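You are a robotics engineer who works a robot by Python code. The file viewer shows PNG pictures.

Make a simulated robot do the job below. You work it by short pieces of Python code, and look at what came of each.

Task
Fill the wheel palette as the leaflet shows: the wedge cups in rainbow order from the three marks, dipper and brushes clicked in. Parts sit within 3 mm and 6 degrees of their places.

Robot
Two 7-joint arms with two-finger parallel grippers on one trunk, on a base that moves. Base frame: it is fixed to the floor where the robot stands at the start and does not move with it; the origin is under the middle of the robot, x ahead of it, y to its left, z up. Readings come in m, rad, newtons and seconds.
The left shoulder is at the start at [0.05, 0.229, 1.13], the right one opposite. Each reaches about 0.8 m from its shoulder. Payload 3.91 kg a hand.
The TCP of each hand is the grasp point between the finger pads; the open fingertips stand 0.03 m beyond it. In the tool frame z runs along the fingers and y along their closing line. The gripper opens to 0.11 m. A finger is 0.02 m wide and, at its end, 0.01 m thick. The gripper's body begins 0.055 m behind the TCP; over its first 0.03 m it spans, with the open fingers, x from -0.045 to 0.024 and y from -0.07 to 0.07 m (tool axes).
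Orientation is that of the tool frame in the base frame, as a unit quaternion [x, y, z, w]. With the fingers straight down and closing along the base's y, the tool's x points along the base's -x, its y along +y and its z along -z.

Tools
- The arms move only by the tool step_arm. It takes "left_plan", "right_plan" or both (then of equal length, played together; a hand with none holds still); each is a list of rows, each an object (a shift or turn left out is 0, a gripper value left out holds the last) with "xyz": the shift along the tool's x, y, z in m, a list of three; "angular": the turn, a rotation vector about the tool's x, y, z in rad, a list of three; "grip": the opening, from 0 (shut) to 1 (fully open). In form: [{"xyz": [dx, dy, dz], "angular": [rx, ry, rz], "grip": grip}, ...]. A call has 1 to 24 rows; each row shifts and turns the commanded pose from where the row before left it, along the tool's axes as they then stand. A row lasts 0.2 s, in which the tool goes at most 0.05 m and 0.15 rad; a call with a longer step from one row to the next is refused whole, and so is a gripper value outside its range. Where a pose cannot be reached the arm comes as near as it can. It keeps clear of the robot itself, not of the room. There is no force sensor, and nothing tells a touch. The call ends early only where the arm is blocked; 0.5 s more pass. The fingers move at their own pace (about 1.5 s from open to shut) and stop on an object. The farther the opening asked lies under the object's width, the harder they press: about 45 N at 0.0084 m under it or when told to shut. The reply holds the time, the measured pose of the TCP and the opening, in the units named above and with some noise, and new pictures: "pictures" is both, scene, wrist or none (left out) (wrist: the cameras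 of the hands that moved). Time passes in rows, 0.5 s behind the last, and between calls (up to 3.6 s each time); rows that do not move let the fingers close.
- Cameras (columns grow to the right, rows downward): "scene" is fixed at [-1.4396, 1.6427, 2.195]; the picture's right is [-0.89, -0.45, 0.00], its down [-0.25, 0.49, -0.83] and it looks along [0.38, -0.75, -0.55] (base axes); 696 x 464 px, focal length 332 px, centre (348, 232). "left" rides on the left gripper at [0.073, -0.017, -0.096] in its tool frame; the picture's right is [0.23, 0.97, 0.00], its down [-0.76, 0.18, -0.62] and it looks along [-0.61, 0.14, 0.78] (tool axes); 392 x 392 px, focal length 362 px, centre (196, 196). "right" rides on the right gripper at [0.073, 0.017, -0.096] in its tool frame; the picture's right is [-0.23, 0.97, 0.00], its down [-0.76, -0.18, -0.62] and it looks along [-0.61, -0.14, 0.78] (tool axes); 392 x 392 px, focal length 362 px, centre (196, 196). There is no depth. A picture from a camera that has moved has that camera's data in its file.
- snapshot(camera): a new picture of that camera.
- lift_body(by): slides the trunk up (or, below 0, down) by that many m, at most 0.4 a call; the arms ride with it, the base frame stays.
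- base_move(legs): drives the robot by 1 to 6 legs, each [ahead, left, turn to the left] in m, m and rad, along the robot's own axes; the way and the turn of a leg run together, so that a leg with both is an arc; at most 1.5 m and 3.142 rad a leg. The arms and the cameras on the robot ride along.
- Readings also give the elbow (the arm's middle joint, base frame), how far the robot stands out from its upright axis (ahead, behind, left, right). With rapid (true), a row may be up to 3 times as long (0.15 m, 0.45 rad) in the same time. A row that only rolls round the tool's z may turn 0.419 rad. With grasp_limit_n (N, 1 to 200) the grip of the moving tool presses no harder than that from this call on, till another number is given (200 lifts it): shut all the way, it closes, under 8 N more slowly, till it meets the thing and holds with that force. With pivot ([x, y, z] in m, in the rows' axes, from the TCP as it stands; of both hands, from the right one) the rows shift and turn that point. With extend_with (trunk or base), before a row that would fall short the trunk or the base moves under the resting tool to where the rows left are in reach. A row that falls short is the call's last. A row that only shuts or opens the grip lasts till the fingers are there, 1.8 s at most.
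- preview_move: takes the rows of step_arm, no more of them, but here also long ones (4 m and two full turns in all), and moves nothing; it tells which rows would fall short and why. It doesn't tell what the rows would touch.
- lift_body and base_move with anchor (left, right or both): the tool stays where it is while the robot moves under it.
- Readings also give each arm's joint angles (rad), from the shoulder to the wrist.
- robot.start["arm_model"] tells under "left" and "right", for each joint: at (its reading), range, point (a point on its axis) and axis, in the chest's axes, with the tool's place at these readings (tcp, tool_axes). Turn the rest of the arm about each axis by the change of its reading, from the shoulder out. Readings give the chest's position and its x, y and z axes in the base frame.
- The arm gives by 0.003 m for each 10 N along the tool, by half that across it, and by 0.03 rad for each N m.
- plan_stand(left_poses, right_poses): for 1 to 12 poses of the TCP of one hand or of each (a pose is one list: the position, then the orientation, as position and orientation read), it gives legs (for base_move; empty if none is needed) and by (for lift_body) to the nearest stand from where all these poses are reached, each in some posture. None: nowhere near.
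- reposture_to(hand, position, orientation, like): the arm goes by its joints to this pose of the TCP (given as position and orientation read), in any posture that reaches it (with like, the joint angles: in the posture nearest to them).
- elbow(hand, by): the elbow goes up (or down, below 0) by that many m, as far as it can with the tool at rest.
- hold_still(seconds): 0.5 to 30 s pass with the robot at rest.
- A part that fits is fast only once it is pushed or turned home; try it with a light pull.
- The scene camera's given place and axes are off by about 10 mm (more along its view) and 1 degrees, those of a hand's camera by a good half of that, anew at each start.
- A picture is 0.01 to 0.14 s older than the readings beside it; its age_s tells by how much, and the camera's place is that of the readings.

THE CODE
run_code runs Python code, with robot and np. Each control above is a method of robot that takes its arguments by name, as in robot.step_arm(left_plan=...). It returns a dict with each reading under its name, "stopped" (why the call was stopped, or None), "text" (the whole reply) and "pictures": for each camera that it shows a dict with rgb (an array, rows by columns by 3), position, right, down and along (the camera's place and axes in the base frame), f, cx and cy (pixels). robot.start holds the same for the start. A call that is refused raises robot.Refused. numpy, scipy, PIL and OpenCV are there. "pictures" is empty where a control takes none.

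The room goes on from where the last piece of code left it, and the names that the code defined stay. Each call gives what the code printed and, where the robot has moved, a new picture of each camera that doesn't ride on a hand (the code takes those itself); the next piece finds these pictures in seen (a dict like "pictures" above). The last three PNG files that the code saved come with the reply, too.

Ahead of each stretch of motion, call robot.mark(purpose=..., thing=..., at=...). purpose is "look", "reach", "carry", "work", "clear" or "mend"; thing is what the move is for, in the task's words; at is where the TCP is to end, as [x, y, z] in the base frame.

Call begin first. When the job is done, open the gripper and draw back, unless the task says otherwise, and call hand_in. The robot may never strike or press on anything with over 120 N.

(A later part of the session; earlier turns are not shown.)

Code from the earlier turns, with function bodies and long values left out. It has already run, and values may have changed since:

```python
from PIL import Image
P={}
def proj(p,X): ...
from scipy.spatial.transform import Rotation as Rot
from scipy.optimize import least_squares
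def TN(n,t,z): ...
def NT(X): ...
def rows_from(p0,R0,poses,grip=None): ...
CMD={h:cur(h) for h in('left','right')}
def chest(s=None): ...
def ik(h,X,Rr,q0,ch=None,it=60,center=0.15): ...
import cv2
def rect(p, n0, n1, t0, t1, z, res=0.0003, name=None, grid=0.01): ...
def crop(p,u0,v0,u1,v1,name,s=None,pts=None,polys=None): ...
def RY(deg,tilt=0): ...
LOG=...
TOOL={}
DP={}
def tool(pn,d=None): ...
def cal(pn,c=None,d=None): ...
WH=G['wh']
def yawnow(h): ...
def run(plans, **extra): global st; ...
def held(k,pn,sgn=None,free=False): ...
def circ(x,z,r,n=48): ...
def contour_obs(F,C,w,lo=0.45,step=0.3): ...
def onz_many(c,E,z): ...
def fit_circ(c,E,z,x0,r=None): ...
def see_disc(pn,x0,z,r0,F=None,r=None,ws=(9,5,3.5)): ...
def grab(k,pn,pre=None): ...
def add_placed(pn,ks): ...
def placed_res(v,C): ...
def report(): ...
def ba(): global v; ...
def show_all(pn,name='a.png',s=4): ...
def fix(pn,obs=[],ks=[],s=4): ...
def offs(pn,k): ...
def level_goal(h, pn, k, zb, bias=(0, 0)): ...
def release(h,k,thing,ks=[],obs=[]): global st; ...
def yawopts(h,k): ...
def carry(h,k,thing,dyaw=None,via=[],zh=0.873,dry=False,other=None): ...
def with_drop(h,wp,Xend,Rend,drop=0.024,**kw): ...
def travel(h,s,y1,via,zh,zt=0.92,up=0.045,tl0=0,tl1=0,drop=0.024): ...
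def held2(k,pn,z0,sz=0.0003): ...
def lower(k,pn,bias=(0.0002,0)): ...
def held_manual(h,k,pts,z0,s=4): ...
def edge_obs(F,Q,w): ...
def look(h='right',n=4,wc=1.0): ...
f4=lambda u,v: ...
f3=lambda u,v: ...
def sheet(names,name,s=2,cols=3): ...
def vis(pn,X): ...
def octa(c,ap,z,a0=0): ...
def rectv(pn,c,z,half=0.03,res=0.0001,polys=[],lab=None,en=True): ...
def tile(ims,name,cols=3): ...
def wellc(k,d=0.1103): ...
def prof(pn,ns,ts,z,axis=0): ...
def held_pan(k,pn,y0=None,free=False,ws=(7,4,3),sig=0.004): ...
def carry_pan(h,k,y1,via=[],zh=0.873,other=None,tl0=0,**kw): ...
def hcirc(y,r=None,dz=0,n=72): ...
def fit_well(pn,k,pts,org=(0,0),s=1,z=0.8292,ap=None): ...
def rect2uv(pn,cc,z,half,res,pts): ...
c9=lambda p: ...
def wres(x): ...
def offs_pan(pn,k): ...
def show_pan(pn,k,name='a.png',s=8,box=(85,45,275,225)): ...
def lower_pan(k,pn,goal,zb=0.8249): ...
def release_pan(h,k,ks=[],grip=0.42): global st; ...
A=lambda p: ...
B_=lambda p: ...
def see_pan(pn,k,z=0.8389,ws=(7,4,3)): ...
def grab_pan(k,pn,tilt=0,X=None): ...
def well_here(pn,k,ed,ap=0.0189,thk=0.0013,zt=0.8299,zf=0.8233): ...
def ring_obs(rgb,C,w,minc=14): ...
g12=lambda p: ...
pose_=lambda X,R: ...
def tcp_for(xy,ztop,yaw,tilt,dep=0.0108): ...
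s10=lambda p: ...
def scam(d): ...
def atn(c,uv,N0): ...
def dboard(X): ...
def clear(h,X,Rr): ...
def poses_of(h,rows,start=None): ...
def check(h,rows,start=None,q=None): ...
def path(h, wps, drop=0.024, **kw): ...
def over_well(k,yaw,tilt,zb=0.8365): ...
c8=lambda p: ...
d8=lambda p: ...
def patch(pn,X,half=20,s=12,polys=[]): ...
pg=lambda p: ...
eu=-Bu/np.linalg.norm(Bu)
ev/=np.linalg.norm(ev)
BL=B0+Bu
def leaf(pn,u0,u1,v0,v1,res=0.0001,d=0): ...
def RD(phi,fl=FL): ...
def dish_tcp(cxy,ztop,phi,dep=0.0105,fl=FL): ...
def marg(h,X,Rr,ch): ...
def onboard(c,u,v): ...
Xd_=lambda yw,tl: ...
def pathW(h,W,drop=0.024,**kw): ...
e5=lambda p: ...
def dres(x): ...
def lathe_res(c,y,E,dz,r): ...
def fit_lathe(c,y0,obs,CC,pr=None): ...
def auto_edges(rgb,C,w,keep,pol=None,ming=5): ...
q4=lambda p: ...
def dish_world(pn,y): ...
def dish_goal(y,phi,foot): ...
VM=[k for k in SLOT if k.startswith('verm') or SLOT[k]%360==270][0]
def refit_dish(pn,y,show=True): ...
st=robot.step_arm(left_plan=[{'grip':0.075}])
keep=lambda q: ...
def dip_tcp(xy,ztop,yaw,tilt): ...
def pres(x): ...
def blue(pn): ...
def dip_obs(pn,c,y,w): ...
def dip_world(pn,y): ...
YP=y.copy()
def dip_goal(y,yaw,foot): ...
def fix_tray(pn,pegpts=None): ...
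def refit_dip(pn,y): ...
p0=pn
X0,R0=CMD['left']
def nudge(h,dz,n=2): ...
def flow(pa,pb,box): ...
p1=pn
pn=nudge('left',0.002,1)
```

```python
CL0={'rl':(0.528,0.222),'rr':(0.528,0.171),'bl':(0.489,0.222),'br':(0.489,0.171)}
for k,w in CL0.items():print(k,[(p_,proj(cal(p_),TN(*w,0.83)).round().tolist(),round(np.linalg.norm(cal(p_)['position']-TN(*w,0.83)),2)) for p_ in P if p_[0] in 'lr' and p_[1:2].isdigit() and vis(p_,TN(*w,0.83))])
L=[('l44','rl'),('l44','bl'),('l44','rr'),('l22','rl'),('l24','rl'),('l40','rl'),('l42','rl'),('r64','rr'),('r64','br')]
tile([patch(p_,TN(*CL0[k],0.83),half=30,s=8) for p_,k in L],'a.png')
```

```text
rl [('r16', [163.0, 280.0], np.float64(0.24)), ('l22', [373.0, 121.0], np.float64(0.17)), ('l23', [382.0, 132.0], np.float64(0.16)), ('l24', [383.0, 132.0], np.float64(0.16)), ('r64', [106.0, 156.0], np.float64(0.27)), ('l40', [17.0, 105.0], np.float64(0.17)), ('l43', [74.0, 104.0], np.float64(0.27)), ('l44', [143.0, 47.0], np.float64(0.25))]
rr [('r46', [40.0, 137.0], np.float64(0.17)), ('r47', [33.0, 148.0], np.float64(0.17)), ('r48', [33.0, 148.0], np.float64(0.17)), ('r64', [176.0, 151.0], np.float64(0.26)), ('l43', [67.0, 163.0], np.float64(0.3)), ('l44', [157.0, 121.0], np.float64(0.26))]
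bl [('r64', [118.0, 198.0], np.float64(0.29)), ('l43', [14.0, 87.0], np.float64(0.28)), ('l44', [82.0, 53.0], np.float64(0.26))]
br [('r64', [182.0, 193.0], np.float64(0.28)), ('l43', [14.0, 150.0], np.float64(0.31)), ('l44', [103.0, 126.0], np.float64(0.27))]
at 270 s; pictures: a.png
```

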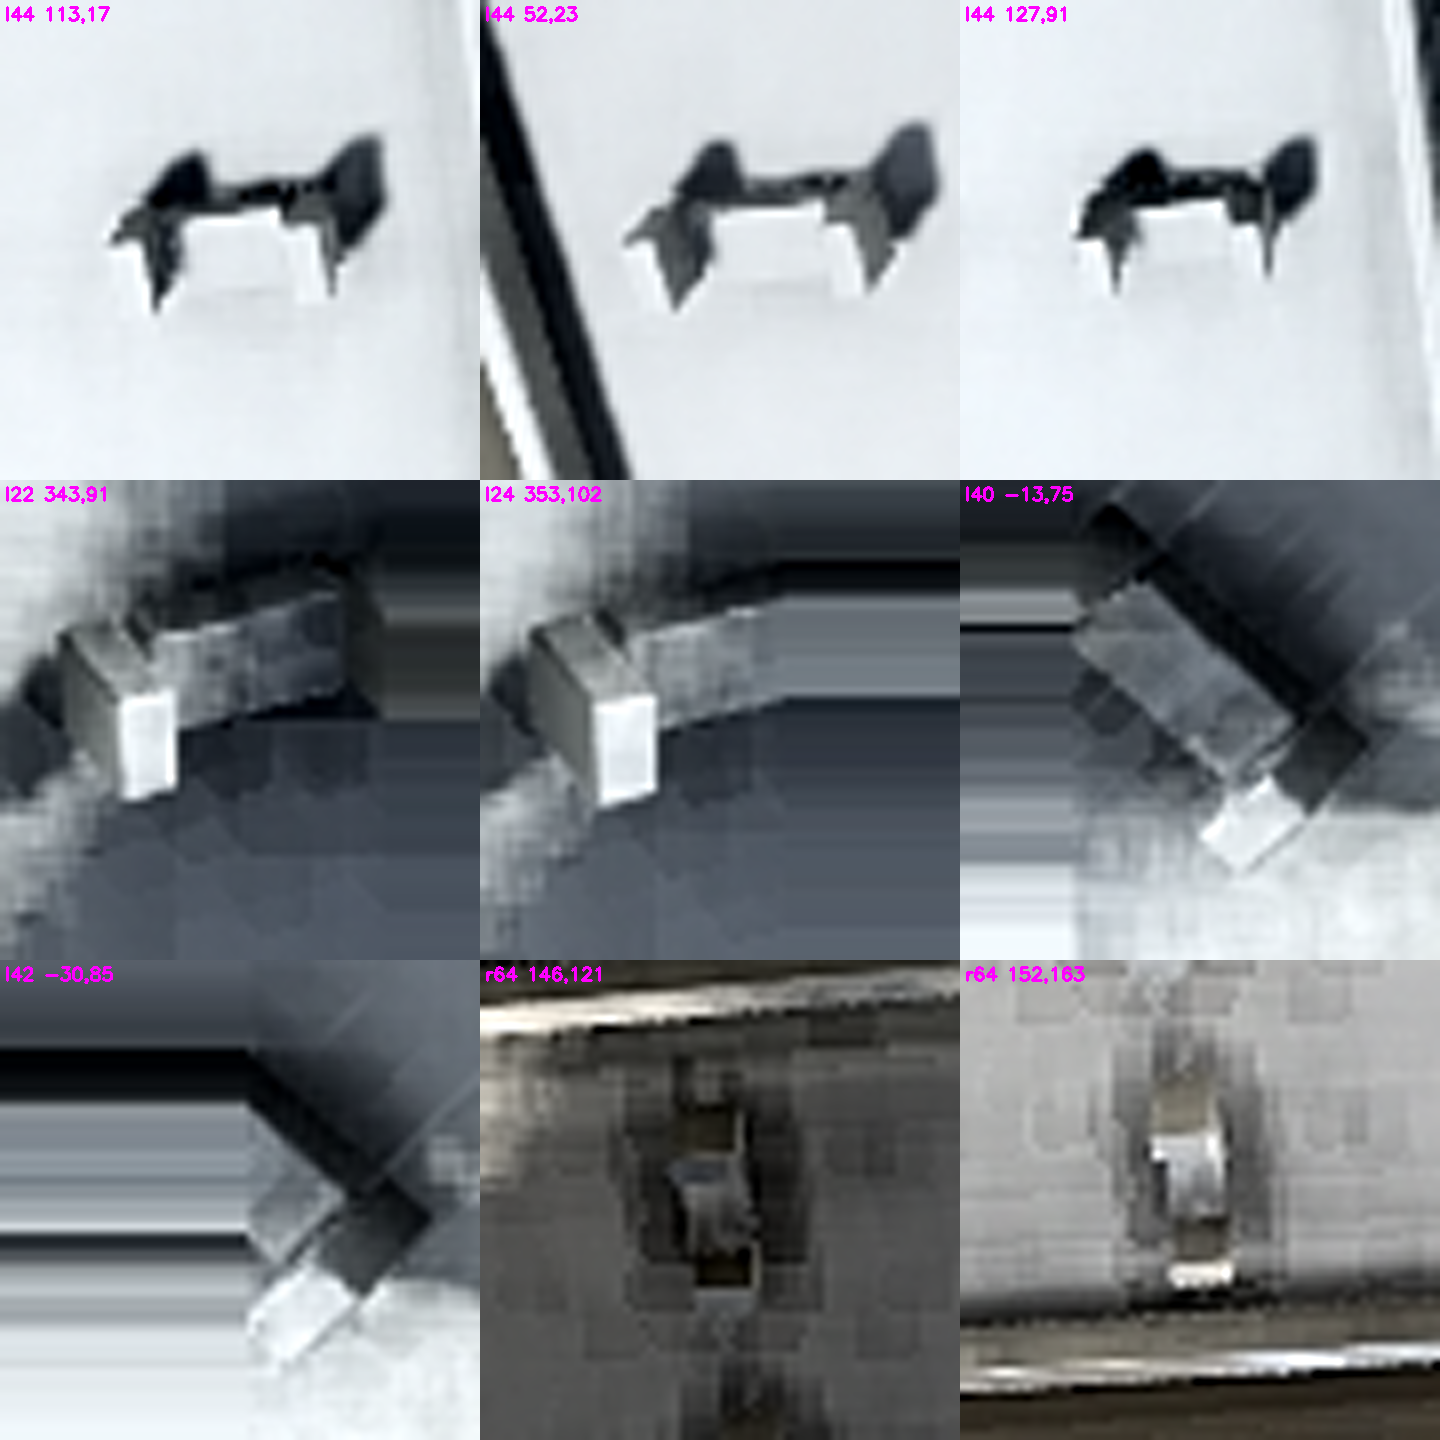

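```python
fix('l44',ks=[('navy',(1080,270)),('purple',(1020,520)),('blue',(1320,90)),('red',(1260,880)),(VM,(1450,910))])
print('r64' in DP,'l22' in DP,'l24' in DP,'l40' in DP)
# (picture, origin, clip, [(u,v,side n(+1/-1), inner0/outer1, side t, level)])
CO=[('l22',(343,91),'rl',[(118,218,1,1,-1,'p'),(172,210,1,0,-1,'p'),(176,308,1,0,1,'p'),(122,322,1,1,1,'p'),(60,155,1,1,-1,'f'),(118,138,1,0,-1,'f'),(338,112,-1,0,-1,'b'),(345,203,-1,0,1,'b')]),
('l24',(353,102),'rl',[(115,222,1,1,-1,'p'),(173,214,1,0,-1,'p'),(176,312,1,0,1,'p'),(119,330,1,1,1,'p'),(50,152,1,1,-1,'f'),(112,135,1,0,-1,'f')]),
('l40',(-13,75),'rl',[(305,295,1,0,1,'p'),(348,335,1,1,1,'p'),(280,392,1,1,-1,'p'),(240,355,1,0,-1,'p'),(408,255,1,1,1,'f'),(365,222,1,0,1,'f'),(183,100,-1,0,1,'b'),(115,160,-1,0,-1,'b')]),
('l44',(113,17),'rl',[(110,243,-1,1,1,'p'),(140,240,-1,0,1,'p'),(157,313,-1,0,-1,'p'),(283,225,1,0,1,'p'),(317,222,1,1,1,'p'),(333,297,1,1,-1,'p'),(298,302,1,0,-1,'p')]),
('l44',(52,23),'bl',[(143,243,-1,1,1,'p'),(177,240,-1,0,1,'p'),(197,313,-1,0,-1,'p'),(325,226,1,0,1,'p'),(362,223,1,1,1,'p'),(388,295,1,1,-1,'p'),(352,300,1,0,-1,'p')]),
('l44',(127,91),'rr',[(117,240,-1,1,1,'p'),(145,237,-1,0,1,'p'),(156,297,-1,0,-1,'p'),(272,226,1,0,1,'p'),(300,223,1,1,1,'p'),(310,280,1,1,-1,'p')]),
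('r64',(146,121),'rr',[(190,197,1,1,1,'p'),(248,192,1,1,-1,'p'),(215,327,-1,0,1,'p'),(272,325,-1,0,-1,'p')]),
('r64',(152,163),'br',[(190,175,1,1,1,'p'),(250,170,1,1,-1,'p'),(210,305,-1,0,1,'p'),(270,300,-1,0,-1,'p'),(212,328,-1,1,1,'p'),(272,325,-1,1,-1,'p')])]
PN=['l22','l24','l40','l44','r64']
def cpt(x,k,sn,io,stt,lv):
    n0=x[0] if k[0]=='r' else x[1];t0=x[2] if k[1]=='l' else x[3];g=x[4] if k[0]=='r' else x[5]
    n=n0+sn*(g/2+io*x[6]);t=t0+stt*x[7]/2
    return TN(n-WH[2]*(t-0.197),t+WH[2]*(n-0.51),{'p':x[8],'b':x[9],'f':x[10]}[lv])
def cres(x):
    r=[]
    for p_,org,k,pts in CO:
        j=PN.index(p_);c_=dict(cal(p_));c_['position']=c_['position']+x[11+3*j:14+3*j]
        r+=[proj(c_,cpt(x,k,*a[2:]))-(np.array(a[:2])/8+org) for a in pts]
    return np.concatenate(r)
o=least_squares(lambda x:np.r_[cres(x)/0.4,x[11:]/0.0005],[0.528,0.489,0.222,0.171,0.011,0.011,0.003,0.006,0.834,0.827,0.824]+[0]*15,x_scale=0.001,loss='soft_l1');x=o.x;CLP=x[:11].copy()
print(x[:11].round(5),(x[11:]*1000).round(1),np.abs(cres(x)).mean())
```

```text
pose fix [ 0.59  0.54 -0.14] [0.08 0.04 0.06] res px [] edges [('navy', 24), ('purple', 24), ('blue', 18), ('red', 24), ('verm', 18)] 0.29
False True True True
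[0.5267 0.4912 0.2208 0.1712 0.0104 0.0125 0.0028 0.0057 0.8322 0.8265 0.8236] [-0.1  0.2  0.2 -0.2  0.   0.1 -0.1  0.2  0.3 -0.  -0.  -0.1  0.5 -0.3 -1.4] 0.31695873091156884
at 270 s; pictures: none, as the robot has not moved
```

```python
import inspect
print(st['text'][:1500])
for pn in ['r1','r65','r66','r77','r78','l53','l54','l55','l56','l57']:
    c=cal(pn);print(pn,NT(c['position']).round(3),proj(c,TN(0.62,-0.12,0.832)).round(0), pn in DP)
ims=[]
for pn in ['r1','r65','r66','r77']:
    c=cal(pn);im=rect(c,0.52,0.76,-0.2,-0.04,0.832,res=0.0004);cv2.putText(im,pn,(30,50),0,0.8,(255,0,255),2);ims.append(im)
Image.fromarray(np.hstack(ims)).save('a.png')
ims=[cv2.resize(np.clip(P[pn]['rgb'],0,255).astype(np.uint8),None,fx=2,fy=2,interpolation=cv2.INTER_CUBIC) for pn in ['r1','r65','r66','r77']]
Image.fromarray(np.vstack([np.hstack(ims[:2]),np.hstack(ims[2:])])).save('b.png')
```

```text
time_s: 270.2
left_position: [0.4482, 0.2454, 0.882]
left_orientation: [0.499, 0.827, -0.133, 0.223]
left_grip_width: 0.0503
left_joint angles: [1.03, 0.539, -1.368, 2.232, 0.805, -1.379, 0.717]
left_elbow: [0.4526, 0.6221, 0.9916]
right_position: [0.5077, -0.0442, 0.9681]
right_orientation: [0.869, 0.493, 0.037, -0.022]
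right_grip_width: 0.0467
right_joint angles: [1.311, 0.942, -1.134, 1.735, -1.644, 1.738, -0.482]
right_elbow: [0.2384, -0.194, 1.0883]
left joints allow a turn about the tool's z of: [5.061, -3.142]
trunk travel left (down, up): [-0.35, 0.153]
robot x, y, heading: [0.0954, 0.3162, -0.208]
stands out: [0.537, 0.295, 0.433, 0.54]
chest position: [0.0962, 0.3163, 1.1305]
chest axes: [[0.9796, -0.2011, -0.0003], [0.2011, 0.9796, 0.0003], [0.0002, -0.0004, 1.0]]
r1 [0.522 0.07  1.158] [25. 93.] True
r65 [ 0.647 -0.054  1.066] [180.  49.] False
r66 [0.599 0.099 1.066] [ 12. 171.] False
r77 [0.701 0.127 1.072] [ 33. 240.] False
r78 [ 0.514 -0.211  1.071] [  90. -515.] False
l53 [0.49  0.165 0.947] [260. 215.] True
l54 [0.491 0.165 0.924] [257. 239.] True
l55 [0.491 0.166 0.923] [257. 238.] True
l56 [0.491 0.165 0.924] [257. 239.] True
l57 [0.491 0.165 0.924] [257. 240.] True
at 270 s; pictures: a.png, b.png
```

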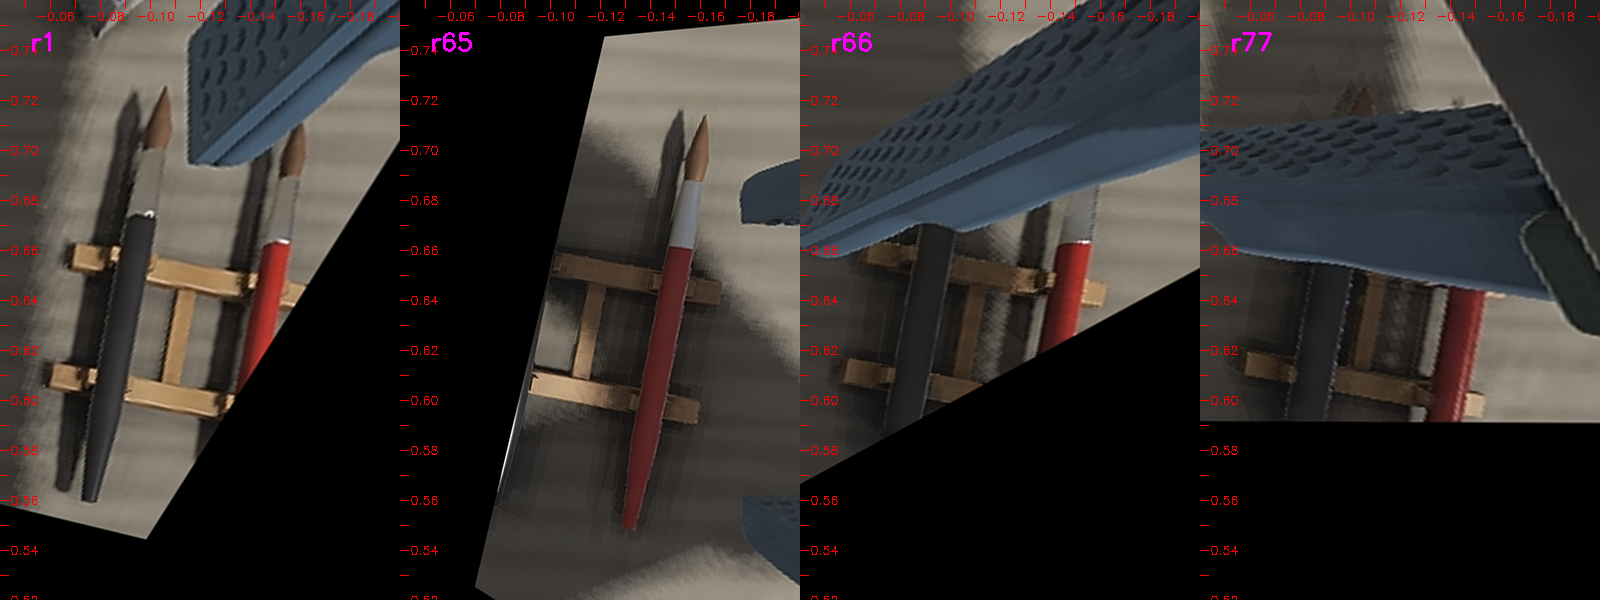

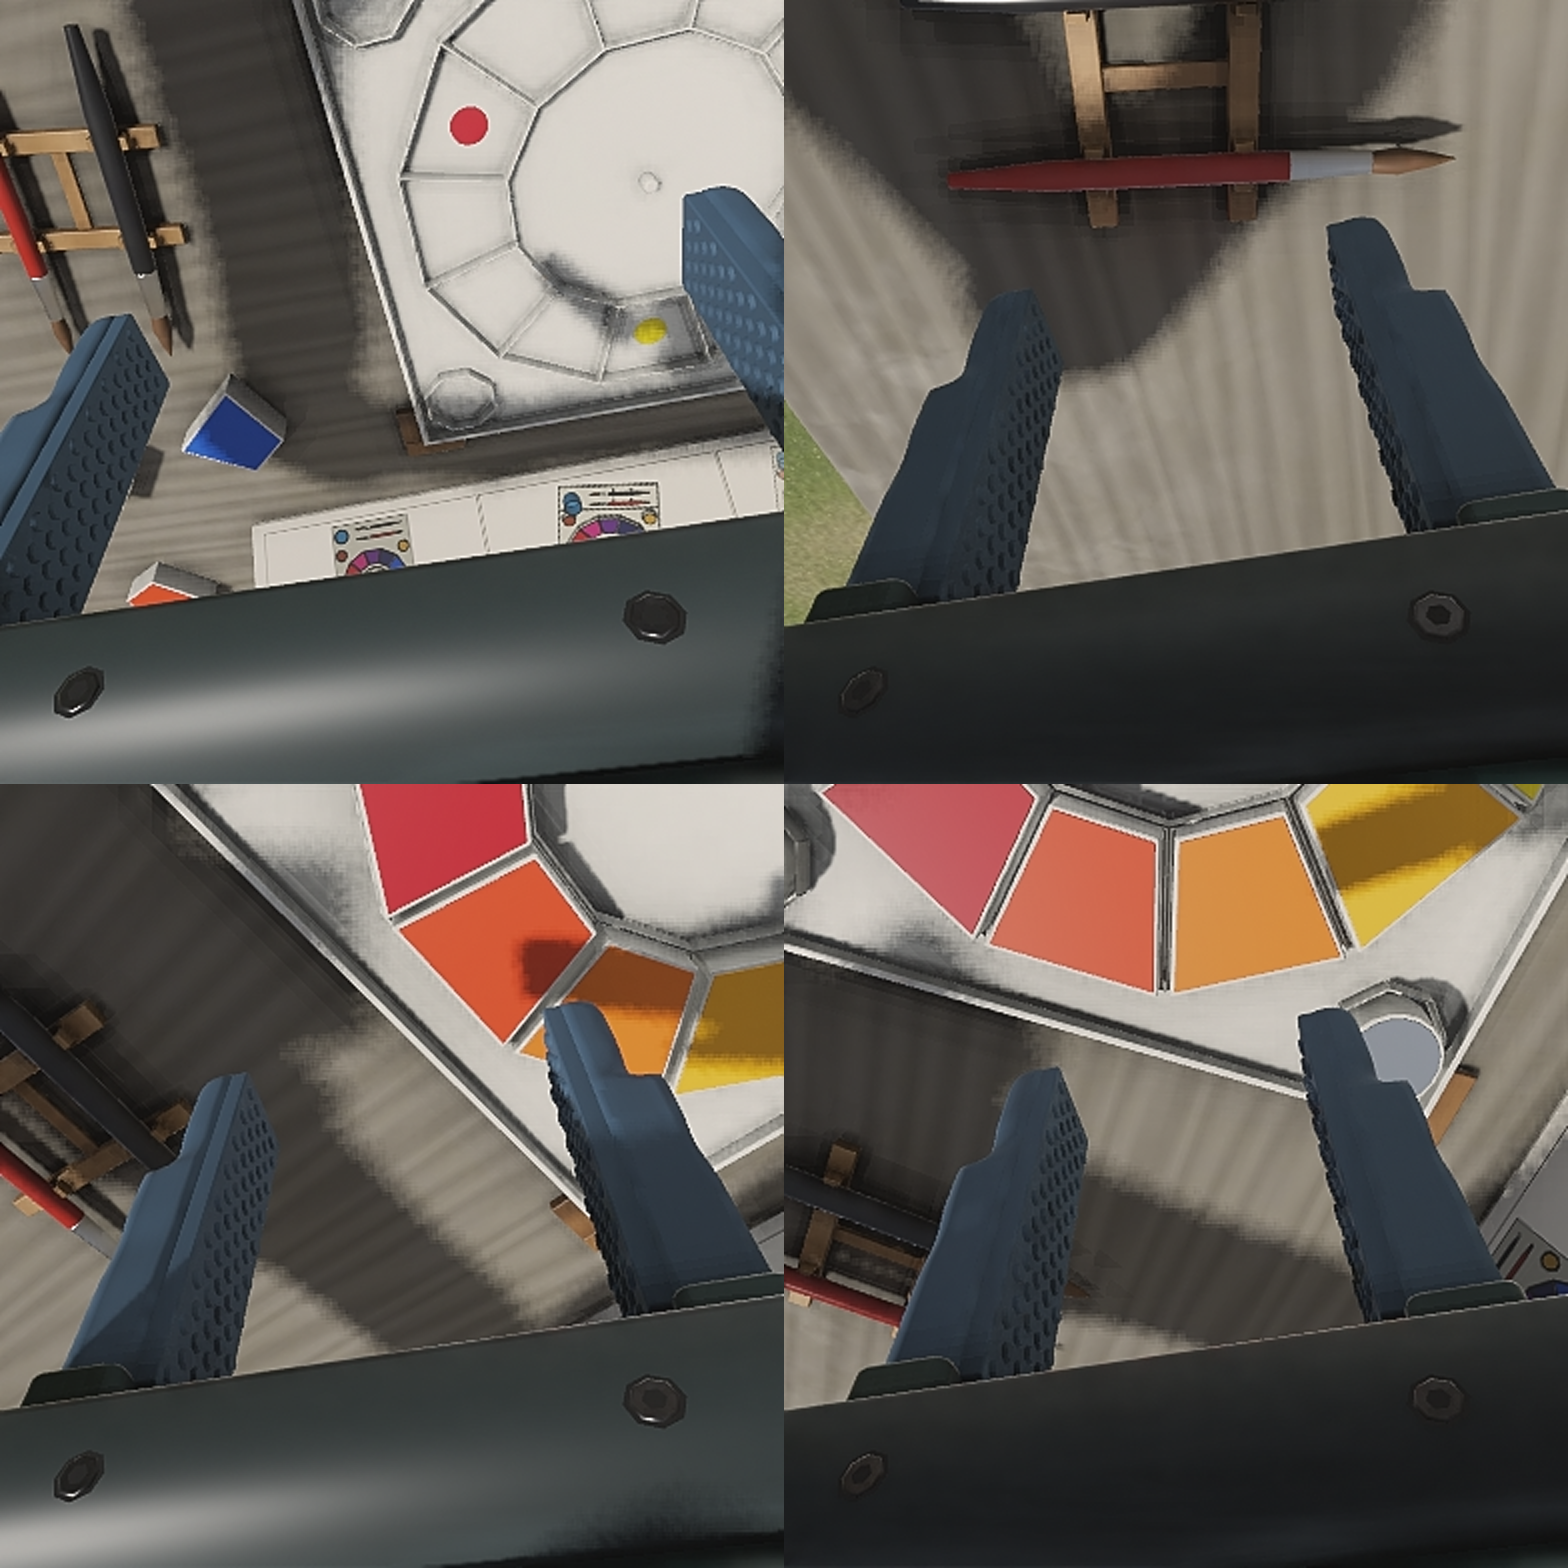

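```python
print(CLP)
import os,glob
print(sorted(glob.glob('*.png'),key=os.path.getmtime)[-40:])
ims=[cv2.resize(np.clip(P[pn]['rgb'],0,255).astype(np.uint8),None,fx=2,fy=2,interpolation=cv2.INTER_CUBIC) for pn in ['l53','l57','r78']]
ims.append(cv2.resize(np.clip(seen['scene']['rgb'],0,255).astype(np.uint8)[60:256,300:496],None,fx=4,fy=4,interpolation=cv2.INTER_CUBIC))
Image.fromarray(np.vstack([np.hstack(ims[:2]),np.hstack(ims[2:])])).save('b.png')
# which pictures see the clips
for pn in P:
    if pn[0] in 'lr' and pn[1:].isdigit():
        c=cal(pn);uv=proj(c,TN(0.51,0.196,0.83));d=(TN(0.51,0.196,0.83)-c['position'])
        if 0<uv[0]<392 and 0<uv[1]<280 and d@c['along']>0:print(pn,uv.round(0),np.linalg.norm(d).round(3),pn in DP)
```

```text
[0.5267 0.4912 0.2208 0.1712 0.0104 0.0125 0.0028 0.0057 0.8322 0.8265 0.8236]
['s.png', 'l.png', 'r.png', 's2.png', 'rel.png', 'c.png', 'a.png', 'b.png']
r64 [146. 174.] 0.274 False
l43 [ 44. 129.] 0.288 False
l44 [123.  91.] 0.258 True
at 270 s; pictures: b.png
```

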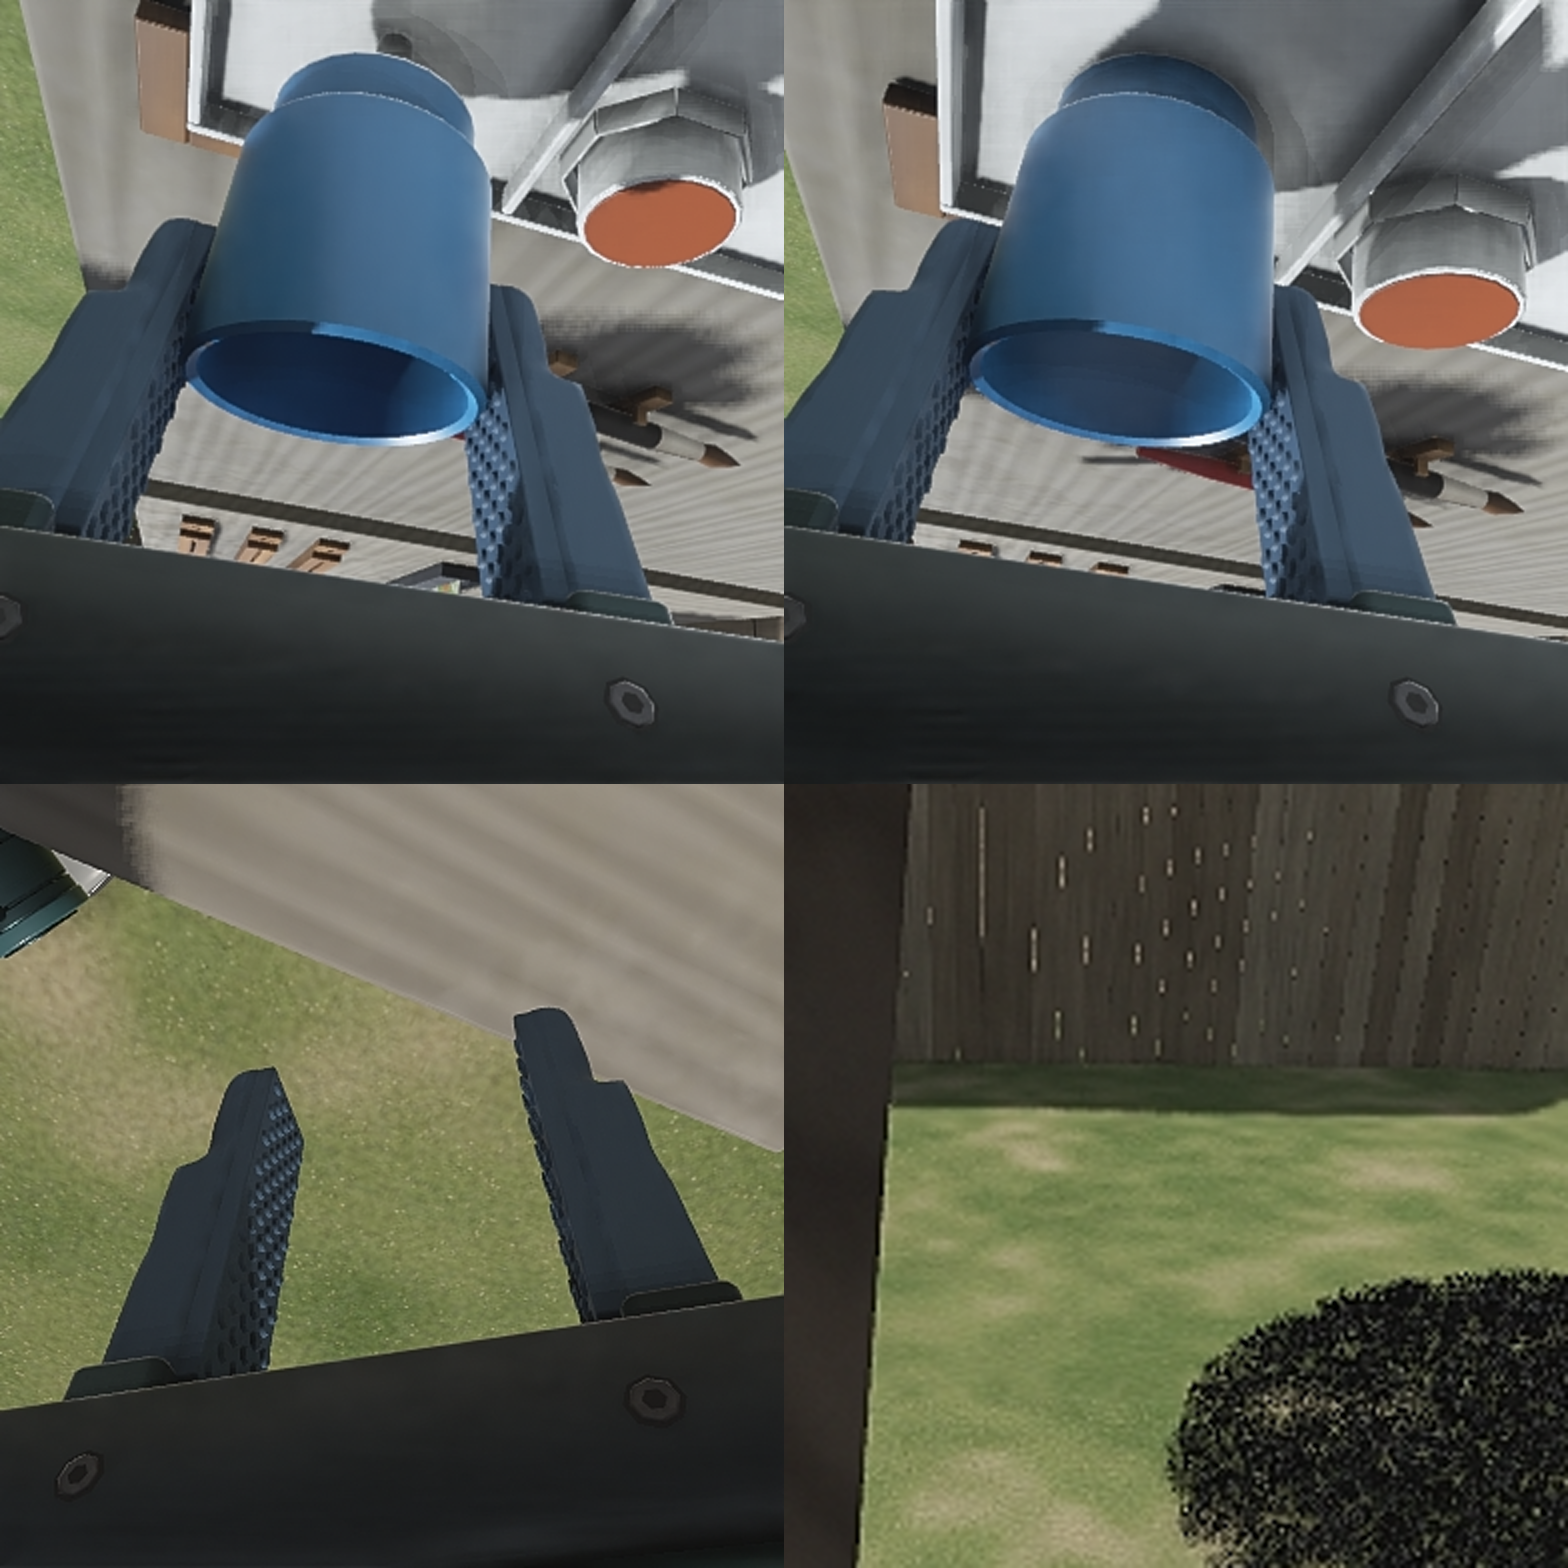

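```python
ims=[cv2.resize(np.clip(P[pn]['rgb'],0,255).astype(np.uint8),None,fx=2,fy=2,interpolation=cv2.INTER_CUBIC) for pn in ['r64','l43','l44']]
Image.fromarray(np.hstack(ims)).save('a.png')
L=[]
for pn in P:
    if pn[0] in 'lr' and pn[1:].isdigit():
        c=cal(pn);pts=np.array([BL+u*eu+v*ev for u in np.linspace(0.02,0.4,8) for v in np.linspace(0.02,0.28,6)]);uv=proj(c,pts);d=(pts-c['position'])@c['along']
        ok=(uv[:,0]>0)&(uv[:,0]<392)&(uv[:,1]>0)&(uv[:,1]<290)&(d>0)
        if ok.sum()>6:print(pn,ok.sum(),d[ok].mean().round(3));L.append(pn)
print(NT(BL),NT(eu),NT(ev))
```

```text
r1 9 0.463
r2 33 0.342
r42 8 0.349
[0.868  0.3015 0.822 ] [ 0.0378 -0.9993 -0.    ] [0.4516 0.0171 0.892 ]
at 270 s; pictures: none, as the robot has not moved
```

```python
im=leaf('r2',0,0.42,0,0.30,res=0.00028);Image.fromarray(im).save('b.png')
ims=[cv2.resize(np.clip(P[pn]['rgb'],0,255).astype(np.uint8),None,fx=2,fy=2,interpolation=cv2.INTER_CUBIC) for pn in ['r64','l44']]
Image.fromarray(np.hstack(ims)).save('c.png')
```

```text
at 270 s; pictures: b.png, c.png
```

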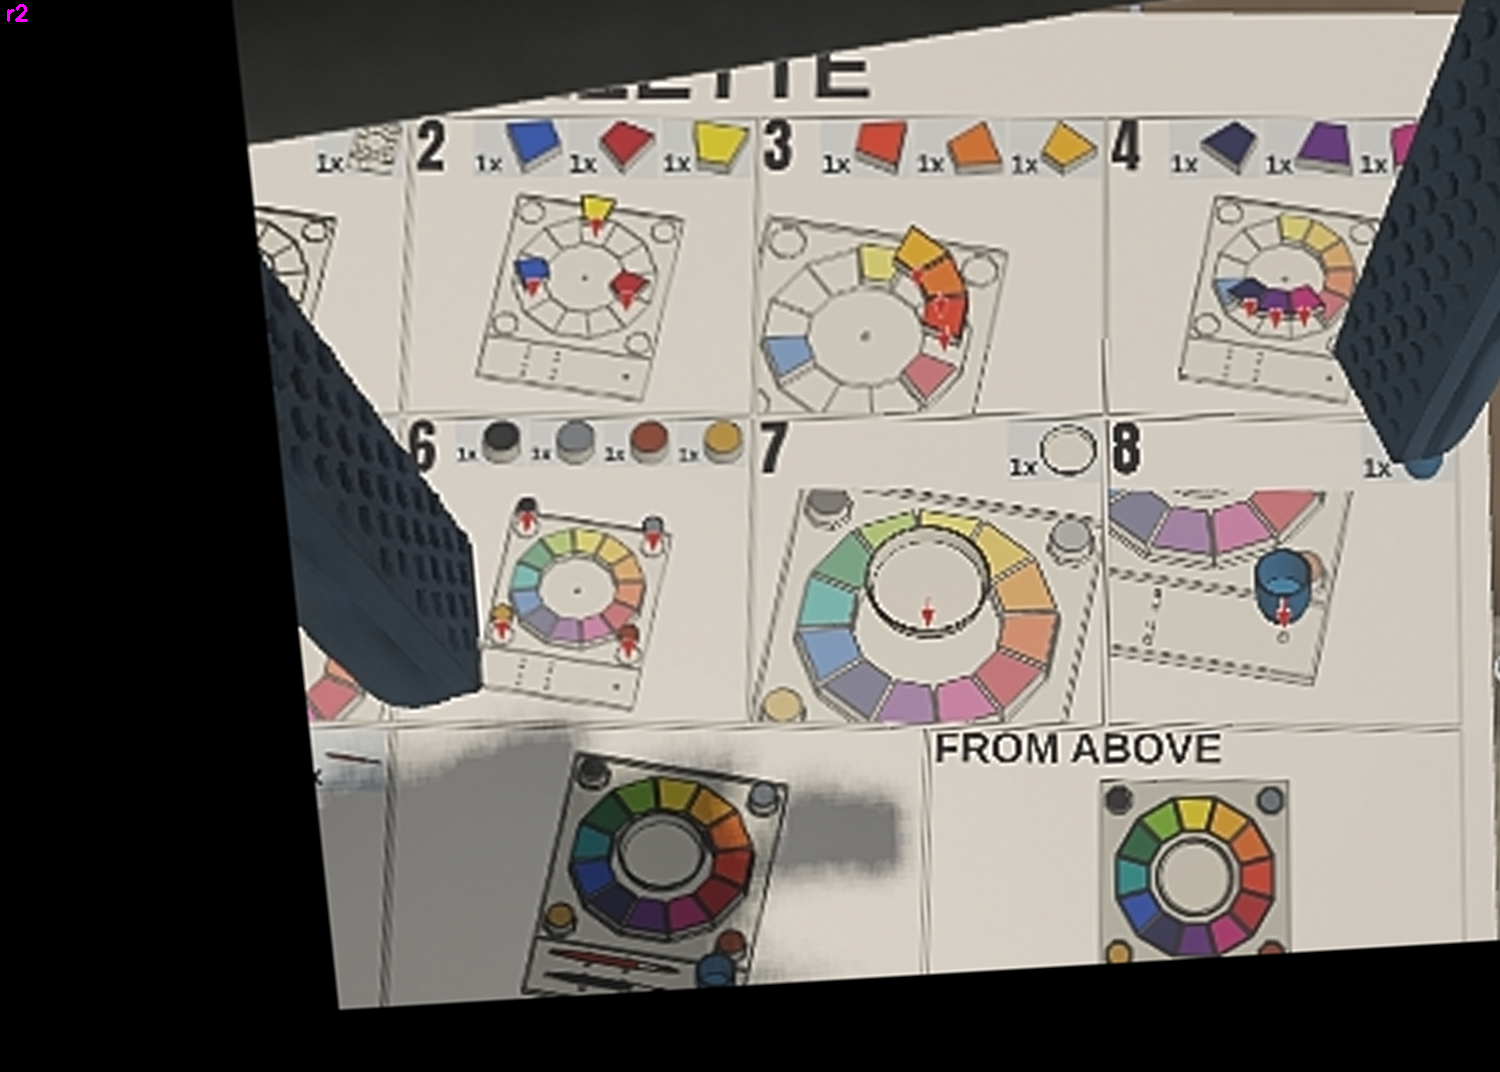

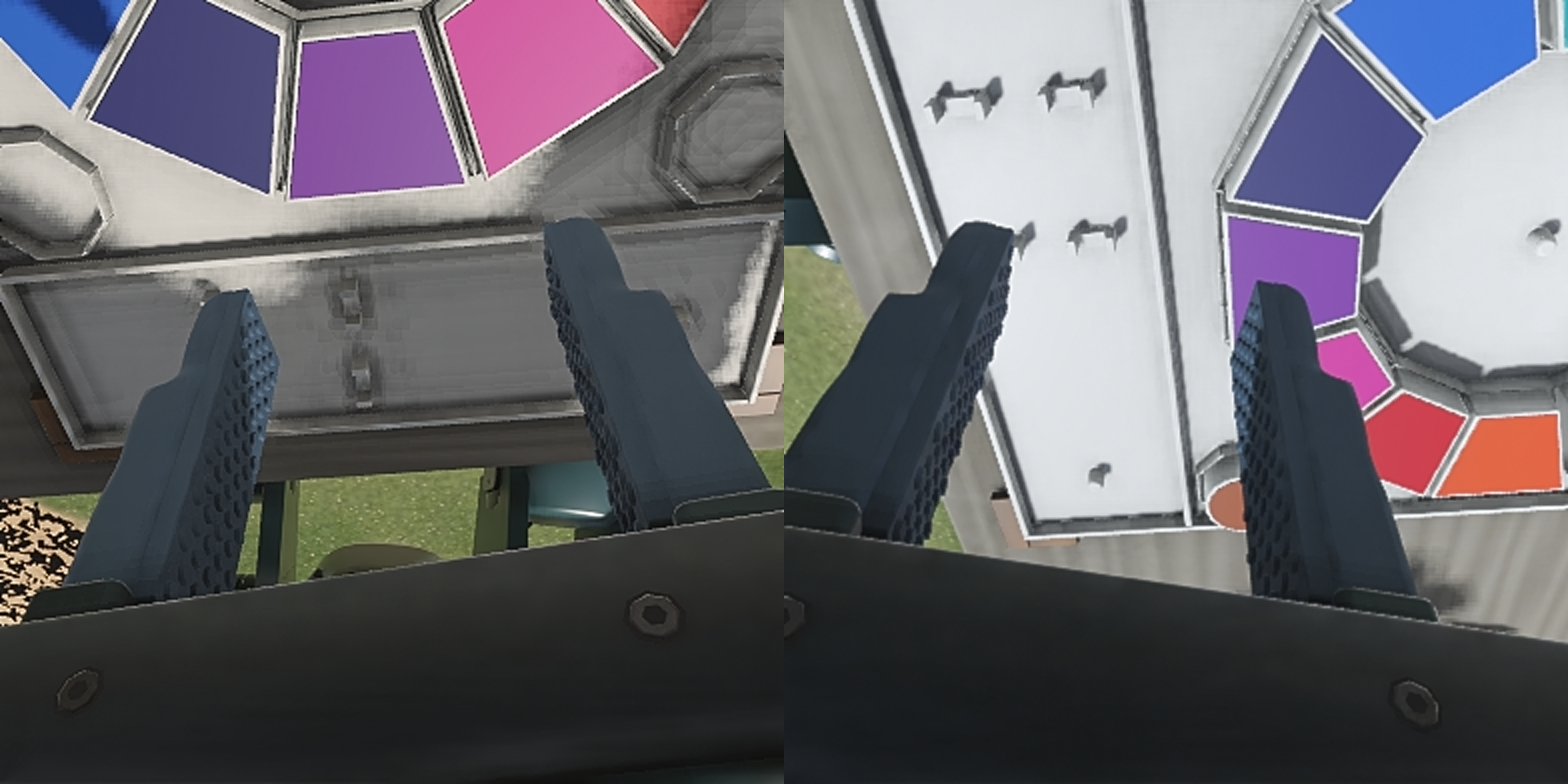

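```python
ch=chest()
for w in [(0.623,-0.143,0.86,-8.5,0),(0.623,-0.143,0.86,-188.5,0),(0.63,-0.09,0.86,-188.5,0),(0.5267,0.196,0.857,-90,0),(0.5267,0.196,0.857,-270,0),(0.4912,0.196,0.857,-270,0),(0.4912,0.196,0.857,-270,-15),(0.4912,0.196,0.857,-270,15)]:
    print('right',w,marg('right',TN(*w[:3]),RY(*w[3:]),ch))
for w in [(0.51,0.37,0.92,-90,25),(0.56,0.45,0.95,-100,15),(0.6,0.37,0.92,-115,25),(0.65,0.37,0.92,-125,25),(0.7,0.37,0.92,-130,20),(0.68,0.42,0.93,-125,15),(0.75,0.4,0.93,-135,10),(0.62,0.4,0.93,-115,15)]:
    print('left',w,marg('left',TN(*w[:3]),RY(*w[3:]),ch),np.round(clear('left',TN(*w[:3]),RY(*w[3:])),3))
print([ (j['range']) for j in robot.start['arm_model']['right']['joints']] if 'joints' in robot.start['arm_model']['right'] else robot.start['arm_model']['right'])
```

```text
right (0.623, -0.143, 0.86, -8.5, 0) 0.24(1.1,-2.8)
right (0.623, -0.143, 0.86, -188.5, 0) -1.00(1.1,-3.0)
right (0.63, -0.09, 0.86, -188.5, 0) -1.00(1.2,-3.0)
right (0.5267, 0.196, 0.857, -90, 0) 0.25(1.7,-0.3)
right (0.5267, 0.196, 0.857, -270, 0) -1.00(1.7,-3.0)
right (0.4912, 0.196, 0.857, -270, 0) -1.00(1.8,-3.0)
right (0.4912, 0.196, 0.857, -270, -15) -1.00(1.7,-3.0)
right (0.4912, 0.196, 0.857, -270, 15) -1.00(1.9,-3.0)
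left (0.51, 0.37, 0.92, -90, 25) -1.00(2.5,-0.5) [0.326 0.568]
left (0.56, 0.45, 0.95, -100, 15) -1.00(2.5,-0.9) [0.313 0.508]
left (0.6, 0.37, 0.92, -115, 25) 0.11(2.4,-1.0) [0.239 0.45 ]
left (0.65, 0.37, 0.92, -125, 25) 0.33(2.2,-1.2) [0.191 0.394]
left (0.7, 0.37, 0.92, -130, 20) 0.51(2.0,-1.3) [0.149 0.348]
left (0.68, 0.42, 0.93, -125, 15) 0.38(2.1,-1.3) [0.195 0.376]
left (0.75, 0.4, 0.93, -135, 10) 0.50(1.9,-1.4) [0.129 0.31 ]
left (0.62, 0.4, 0.93, -115, 15) 0.12(2.4,-0.9) [0.236 0.439]
{'at': [1.72229, 0.34051, -1.32401, 1.90799, -1.33221, 1.79891, -1.52804], 'range': [[-1.15192, 2.96706], [-0.40143, 2.56563], [-2.56563, 2.56563], [0.03491, 2.51327], [-2.86234, 2.86234], [-2.00713, 2.00713], [-3.00197, 3.00197]], 'point': [[0.05, -0.1646, 0.0], [0.05, -0.229, 0.0], [0.1367, -0.2601, 0.0132], [0.3445, -0.3143, 0.0499], [0.3601, -0.2211, 0.0763], [0.3517, -0.0226, 0.1226], [0.3517, -0.0226, 0.0676]], 'axis': [[0.0, -1.0, 0.0], [0.1509, 0.0, -0.9886], [0.9318, -0.334, 0.1422], [-0.227, -0.2303, 0.9463], [-0.0409, 0.973, 0.227], [-0.9991, -0.042, -0.0001], [0.0, 0.0008, -1.0]], 'slides': [False, False, False, False, False, False, False], 'tcp': [0.3517, -0.0224, -0.0674], 'tool_axes': [[-1.0, 0.0008, 0.0], [0.0008, 1.0, 0.0008], [0.0, 0.0008, -1.0]]}
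at 270 s; pictures: none, as the robot has not moved
```

```python
Xq=BL+0.33*eu+0.02*ev;print(NT(Xq))
L=[]
for pn in P:
    if pn[0] in 'lr' and pn[1:].isdigit():
        c=cal(pn);uv=proj(c,Xq);d=(Xq-c['position'])
        if -10<uv[0]<402 and -10<uv[1]<330 and d@c['along']>0:
            r=np.linalg.norm(proj(c,Xq+0.001*eu)-uv);print(pn,uv.round(0),np.linalg.norm(d).round(3),'px/mm',r.round(2));L.append((r,pn))
L.sort(reverse=True)
ims=[leaf(pn,0.29,0.375,0.0,0.06,res=0.00016) for r,pn in L[:12]]
while len(ims)%3:ims.append(ims[0]*0)
Image.fromarray(np.vstack([np.hstack(ims[i:i+3]) for i in range(0,len(ims),3)])).save('a.png')
```

```text
[ 0.8895 -0.0279  0.8398]
r1 [189. 266.] 0.496 px/mm 0.72
r3 [355.  67.] 0.341 px/mm 1.38
r12 [389. 176.] 0.177 px/mm 2.48
r13 [329. 174.] 0.185 px/mm 2.14
r14 [326. 171.] 0.184 px/mm 2.15
r15 [350. 204.] 0.163 px/mm 2.47
r42 [  4. 206.] 0.366 px/mm 1.21
r66 [301. 286.] 0.389 px/mm 0.94
r77 [363. 242.] 0.337 px/mm 1.05
at 270 s; pictures: a.png
```

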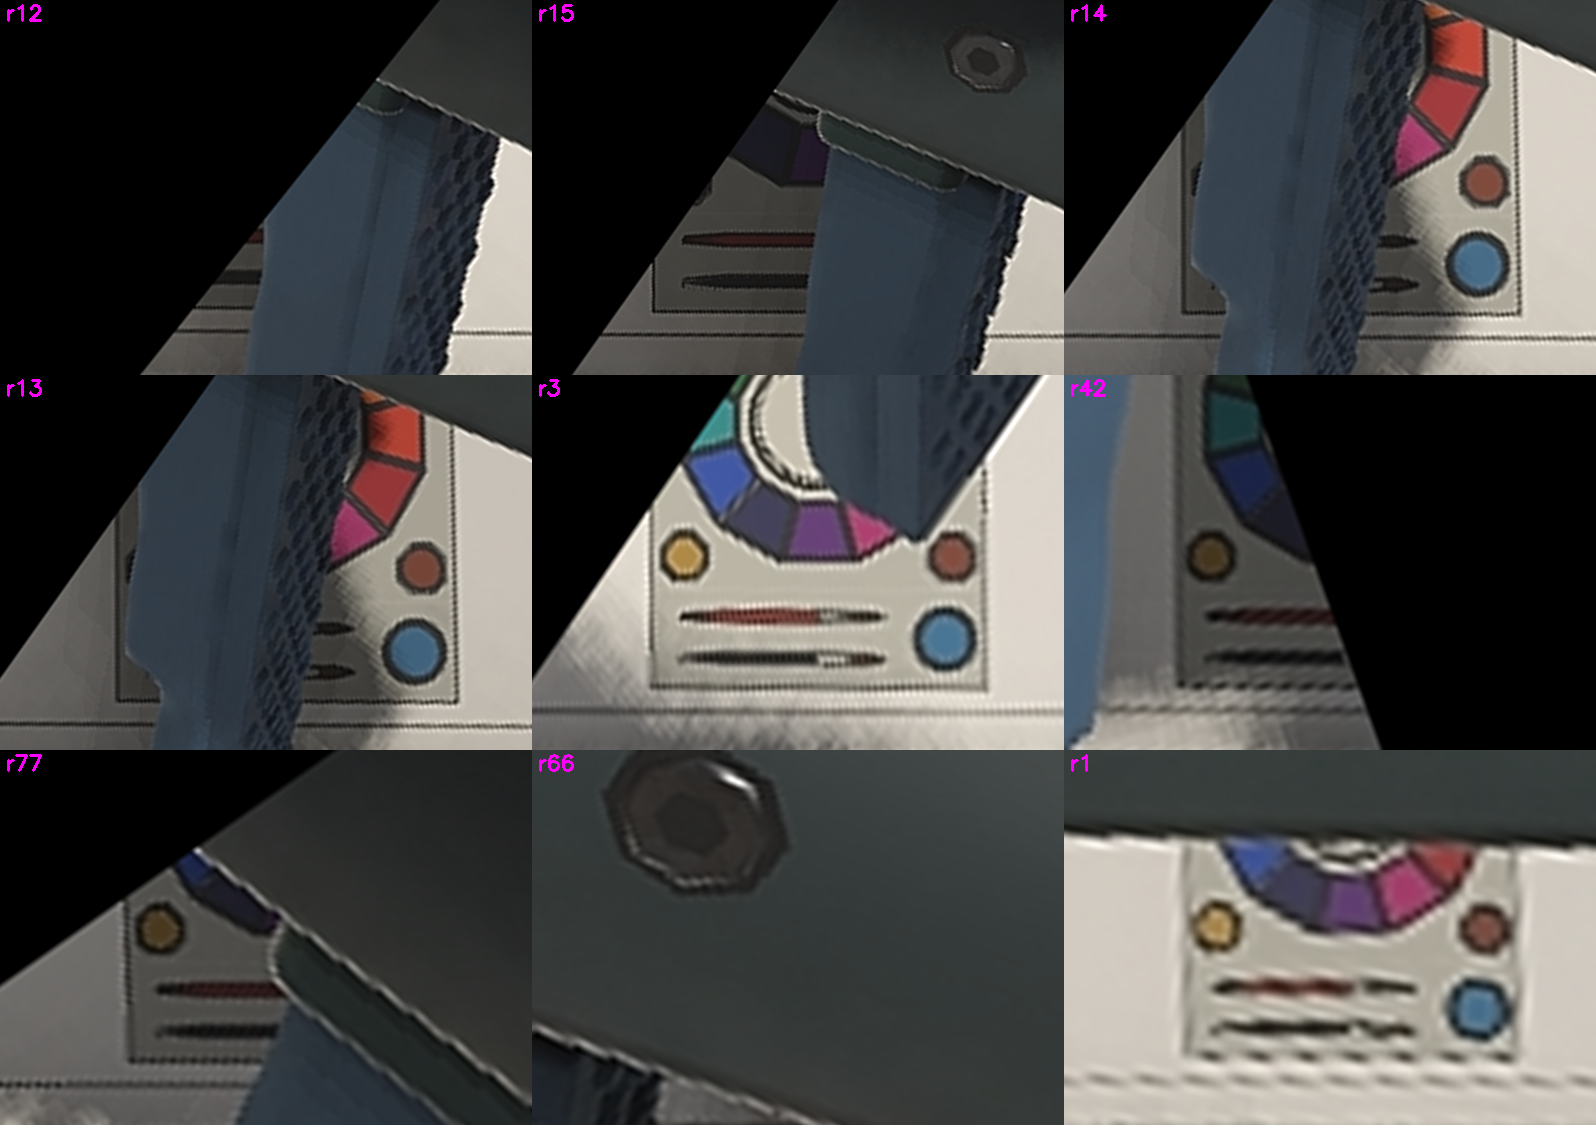

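```python
def RB(yaw,roll=0,tilt=0): return RY(yaw,tilt)*Rot.from_rotvec([np.radians(roll),0,0])
print(NT(RB(-90,10).apply([0,0,1])),NT(RB(-90,10).apply([0,1,0])))
def pv(h,W):
    print(robot.preview_move(**{h+'_plan':rows_from(*CMD[h],W)})['text'])
for yg,yp,r in [(-8.5,-90,11),(-188.5,-270,-11)]:
    print('---',yg)
    pv('right',[(TN(0.55,-0.19,0.95),RB((yg-144)/2)),(TN(0.623,-0.143,0.92),RB(yg)),(TN(0.623,-0.143,0.86),RB(yg)),(TN(0.6,-0.1,0.94),RB(yg-15)),(TN(0.54,0.15,0.93),RB(yp+5)),(TN(0.5267,0.196,0.857),RB(yp))])
    pv('right',[(TN(0.55,-0.19,0.95),RB((yg-144)/2)),(TN(0.63,-0.09,0.92),RB(yg,r)),(TN(0.63,-0.09,0.86),RB(yg,r)),(TN(0.6,-0.1,0.94),RB(yg-15,r)),(TN(0.51,0.15,0.93),RB(yp+5,r)),(TN(0.4912,0.196,0.857),RB(yp,r))])
q=np.array(st['right_joint angles'])
for yg,yp,r in [(-8.5,-90,11),(-188.5,-270,-11)]:
    qq=q.copy()
    for X,R in [(TN(0.55,-0.19,0.95),RB((yg-144)/2)),(TN(0.623,-0.143,0.86),RB(yg)),(TN(0.63,-0.09,0.86),RB(yg,r)),(TN(0.55,0.05,0.93),RB((yg+yp)/2,r)),(TN(0.5267,0.196,0.857),RB(yp)),(TN(0.4912,0.196,0.857),RB(yp,r))]:
        qq,e,mg,pts=ik('right',X,R,qq,ch);print(yg,qq.round(2),round(e,4),mg.min().round(2))
ims=[]
for pn,X in [('l53',TN(0.727,-0.107,0.835)),('l57',TN(0.727,-0.107,0.835)),('r1',TN(0.727,-0.107,0.835)),('r77',TN(0.727,-0.107,0.835)),('l53',TN(0.713,-0.159,0.835)),('l57',TN(0.713,-0.159,0.835)),('r65',TN(0.713,-0.159,0.835)),('l57',TN(0.551,-0.13,0.835))]:
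    ims.append(patch(pn,X,half=20,s=10,polys=[np.array([X+[0,0,-0.003],X+[0,0,0.003]])]))
Image.fromarray(np.vstack([np.hstack(ims[:4]),np.hstack(ims[4:])])).save('a.png')
```

```text
[-0.1736  0.     -0.9848] [ 0.9848 -0.     -0.1736]
--- -8.5
right hand would fall short: row 5, 6 (row 5: the arm would meet the other arm; short by 0.132 m and 0.541 rad; the last pose is in reach with the trunk moved by -0.25 m; with extend_with the robot looks for a place from which the rows are in reach)
right hand would fall short: row 5, 6 (row 5: the arm would meet the other arm; short by 0.149 m and 0.611 rad; the last pose is in reach with the trunk moved by -0.3 m; with extend_with the robot looks for a place from which the rows are in reach)
--- -188.5
right hand would fall short: row 5, 6 (row 5: the arm would meet the other arm; short by 0.084 m and 0.349 rad; the last pose is in reach with the trunk moved by -0.25 m; with extend_with the robot looks for a place from which the rows are in reach)
right hand would fall short: row 5, 6 (row 5: the arm would meet the other arm; short by 0.095 m and 0.384 rad; the last pose is in reach with the trunk moved by 0.15 m; with extend_with the robot looks for a place from which the rows are in reach)
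-8.5 [ 1.65  0.6  -1.65  1.45 -1.51  1.54 -1.56] 0.0 0.47
-8.5 [ 1.49  0.3  -1.7   1.12 -1.58  1.4  -2.76] 0.0 0.24
-8.5 [ 1.54  0.15 -1.82  1.19 -1.66  1.44 -2.52] 0.0 0.48
-8.5 [ 1.77  0.07 -1.83  1.59 -1.34  1.51 -1.42] 0.0 0.47
-8.5 [ 1.5  -0.16 -1.78  1.66 -1.66  1.38 -0.33] 0.0 0.24
-8.5 [ 1.48 -0.16 -1.77  1.65 -1.49  1.46 -0.36] 0.0 0.24
-188.5 [ 1.64  0.6  -1.65  1.45 -1.51  1.54  0.01] 0.0 0.47
-188.5 [ 1.49  0.3  -1.7   1.12 -1.58  1.4   0.38] 0.0 0.61
-188.5 [ 1.53  0.15 -1.79  1.19 -1.69  1.45  0.62] 0.0 0.55
-188.5 [ 1.77  0.07 -1.83  1.59 -1.34  1.51  1.72] 0.0 0.47
-188.5 [ 1.47 -0.16 -1.75  1.66 -1.69  1.41  2.8 ] 0.0 0.2
-188.5 [ 1.52 -0.17 -1.81  1.65 -1.45  1.41  2.77] 0.0 0.23
at 270 s; pictures: scene, a.png
```

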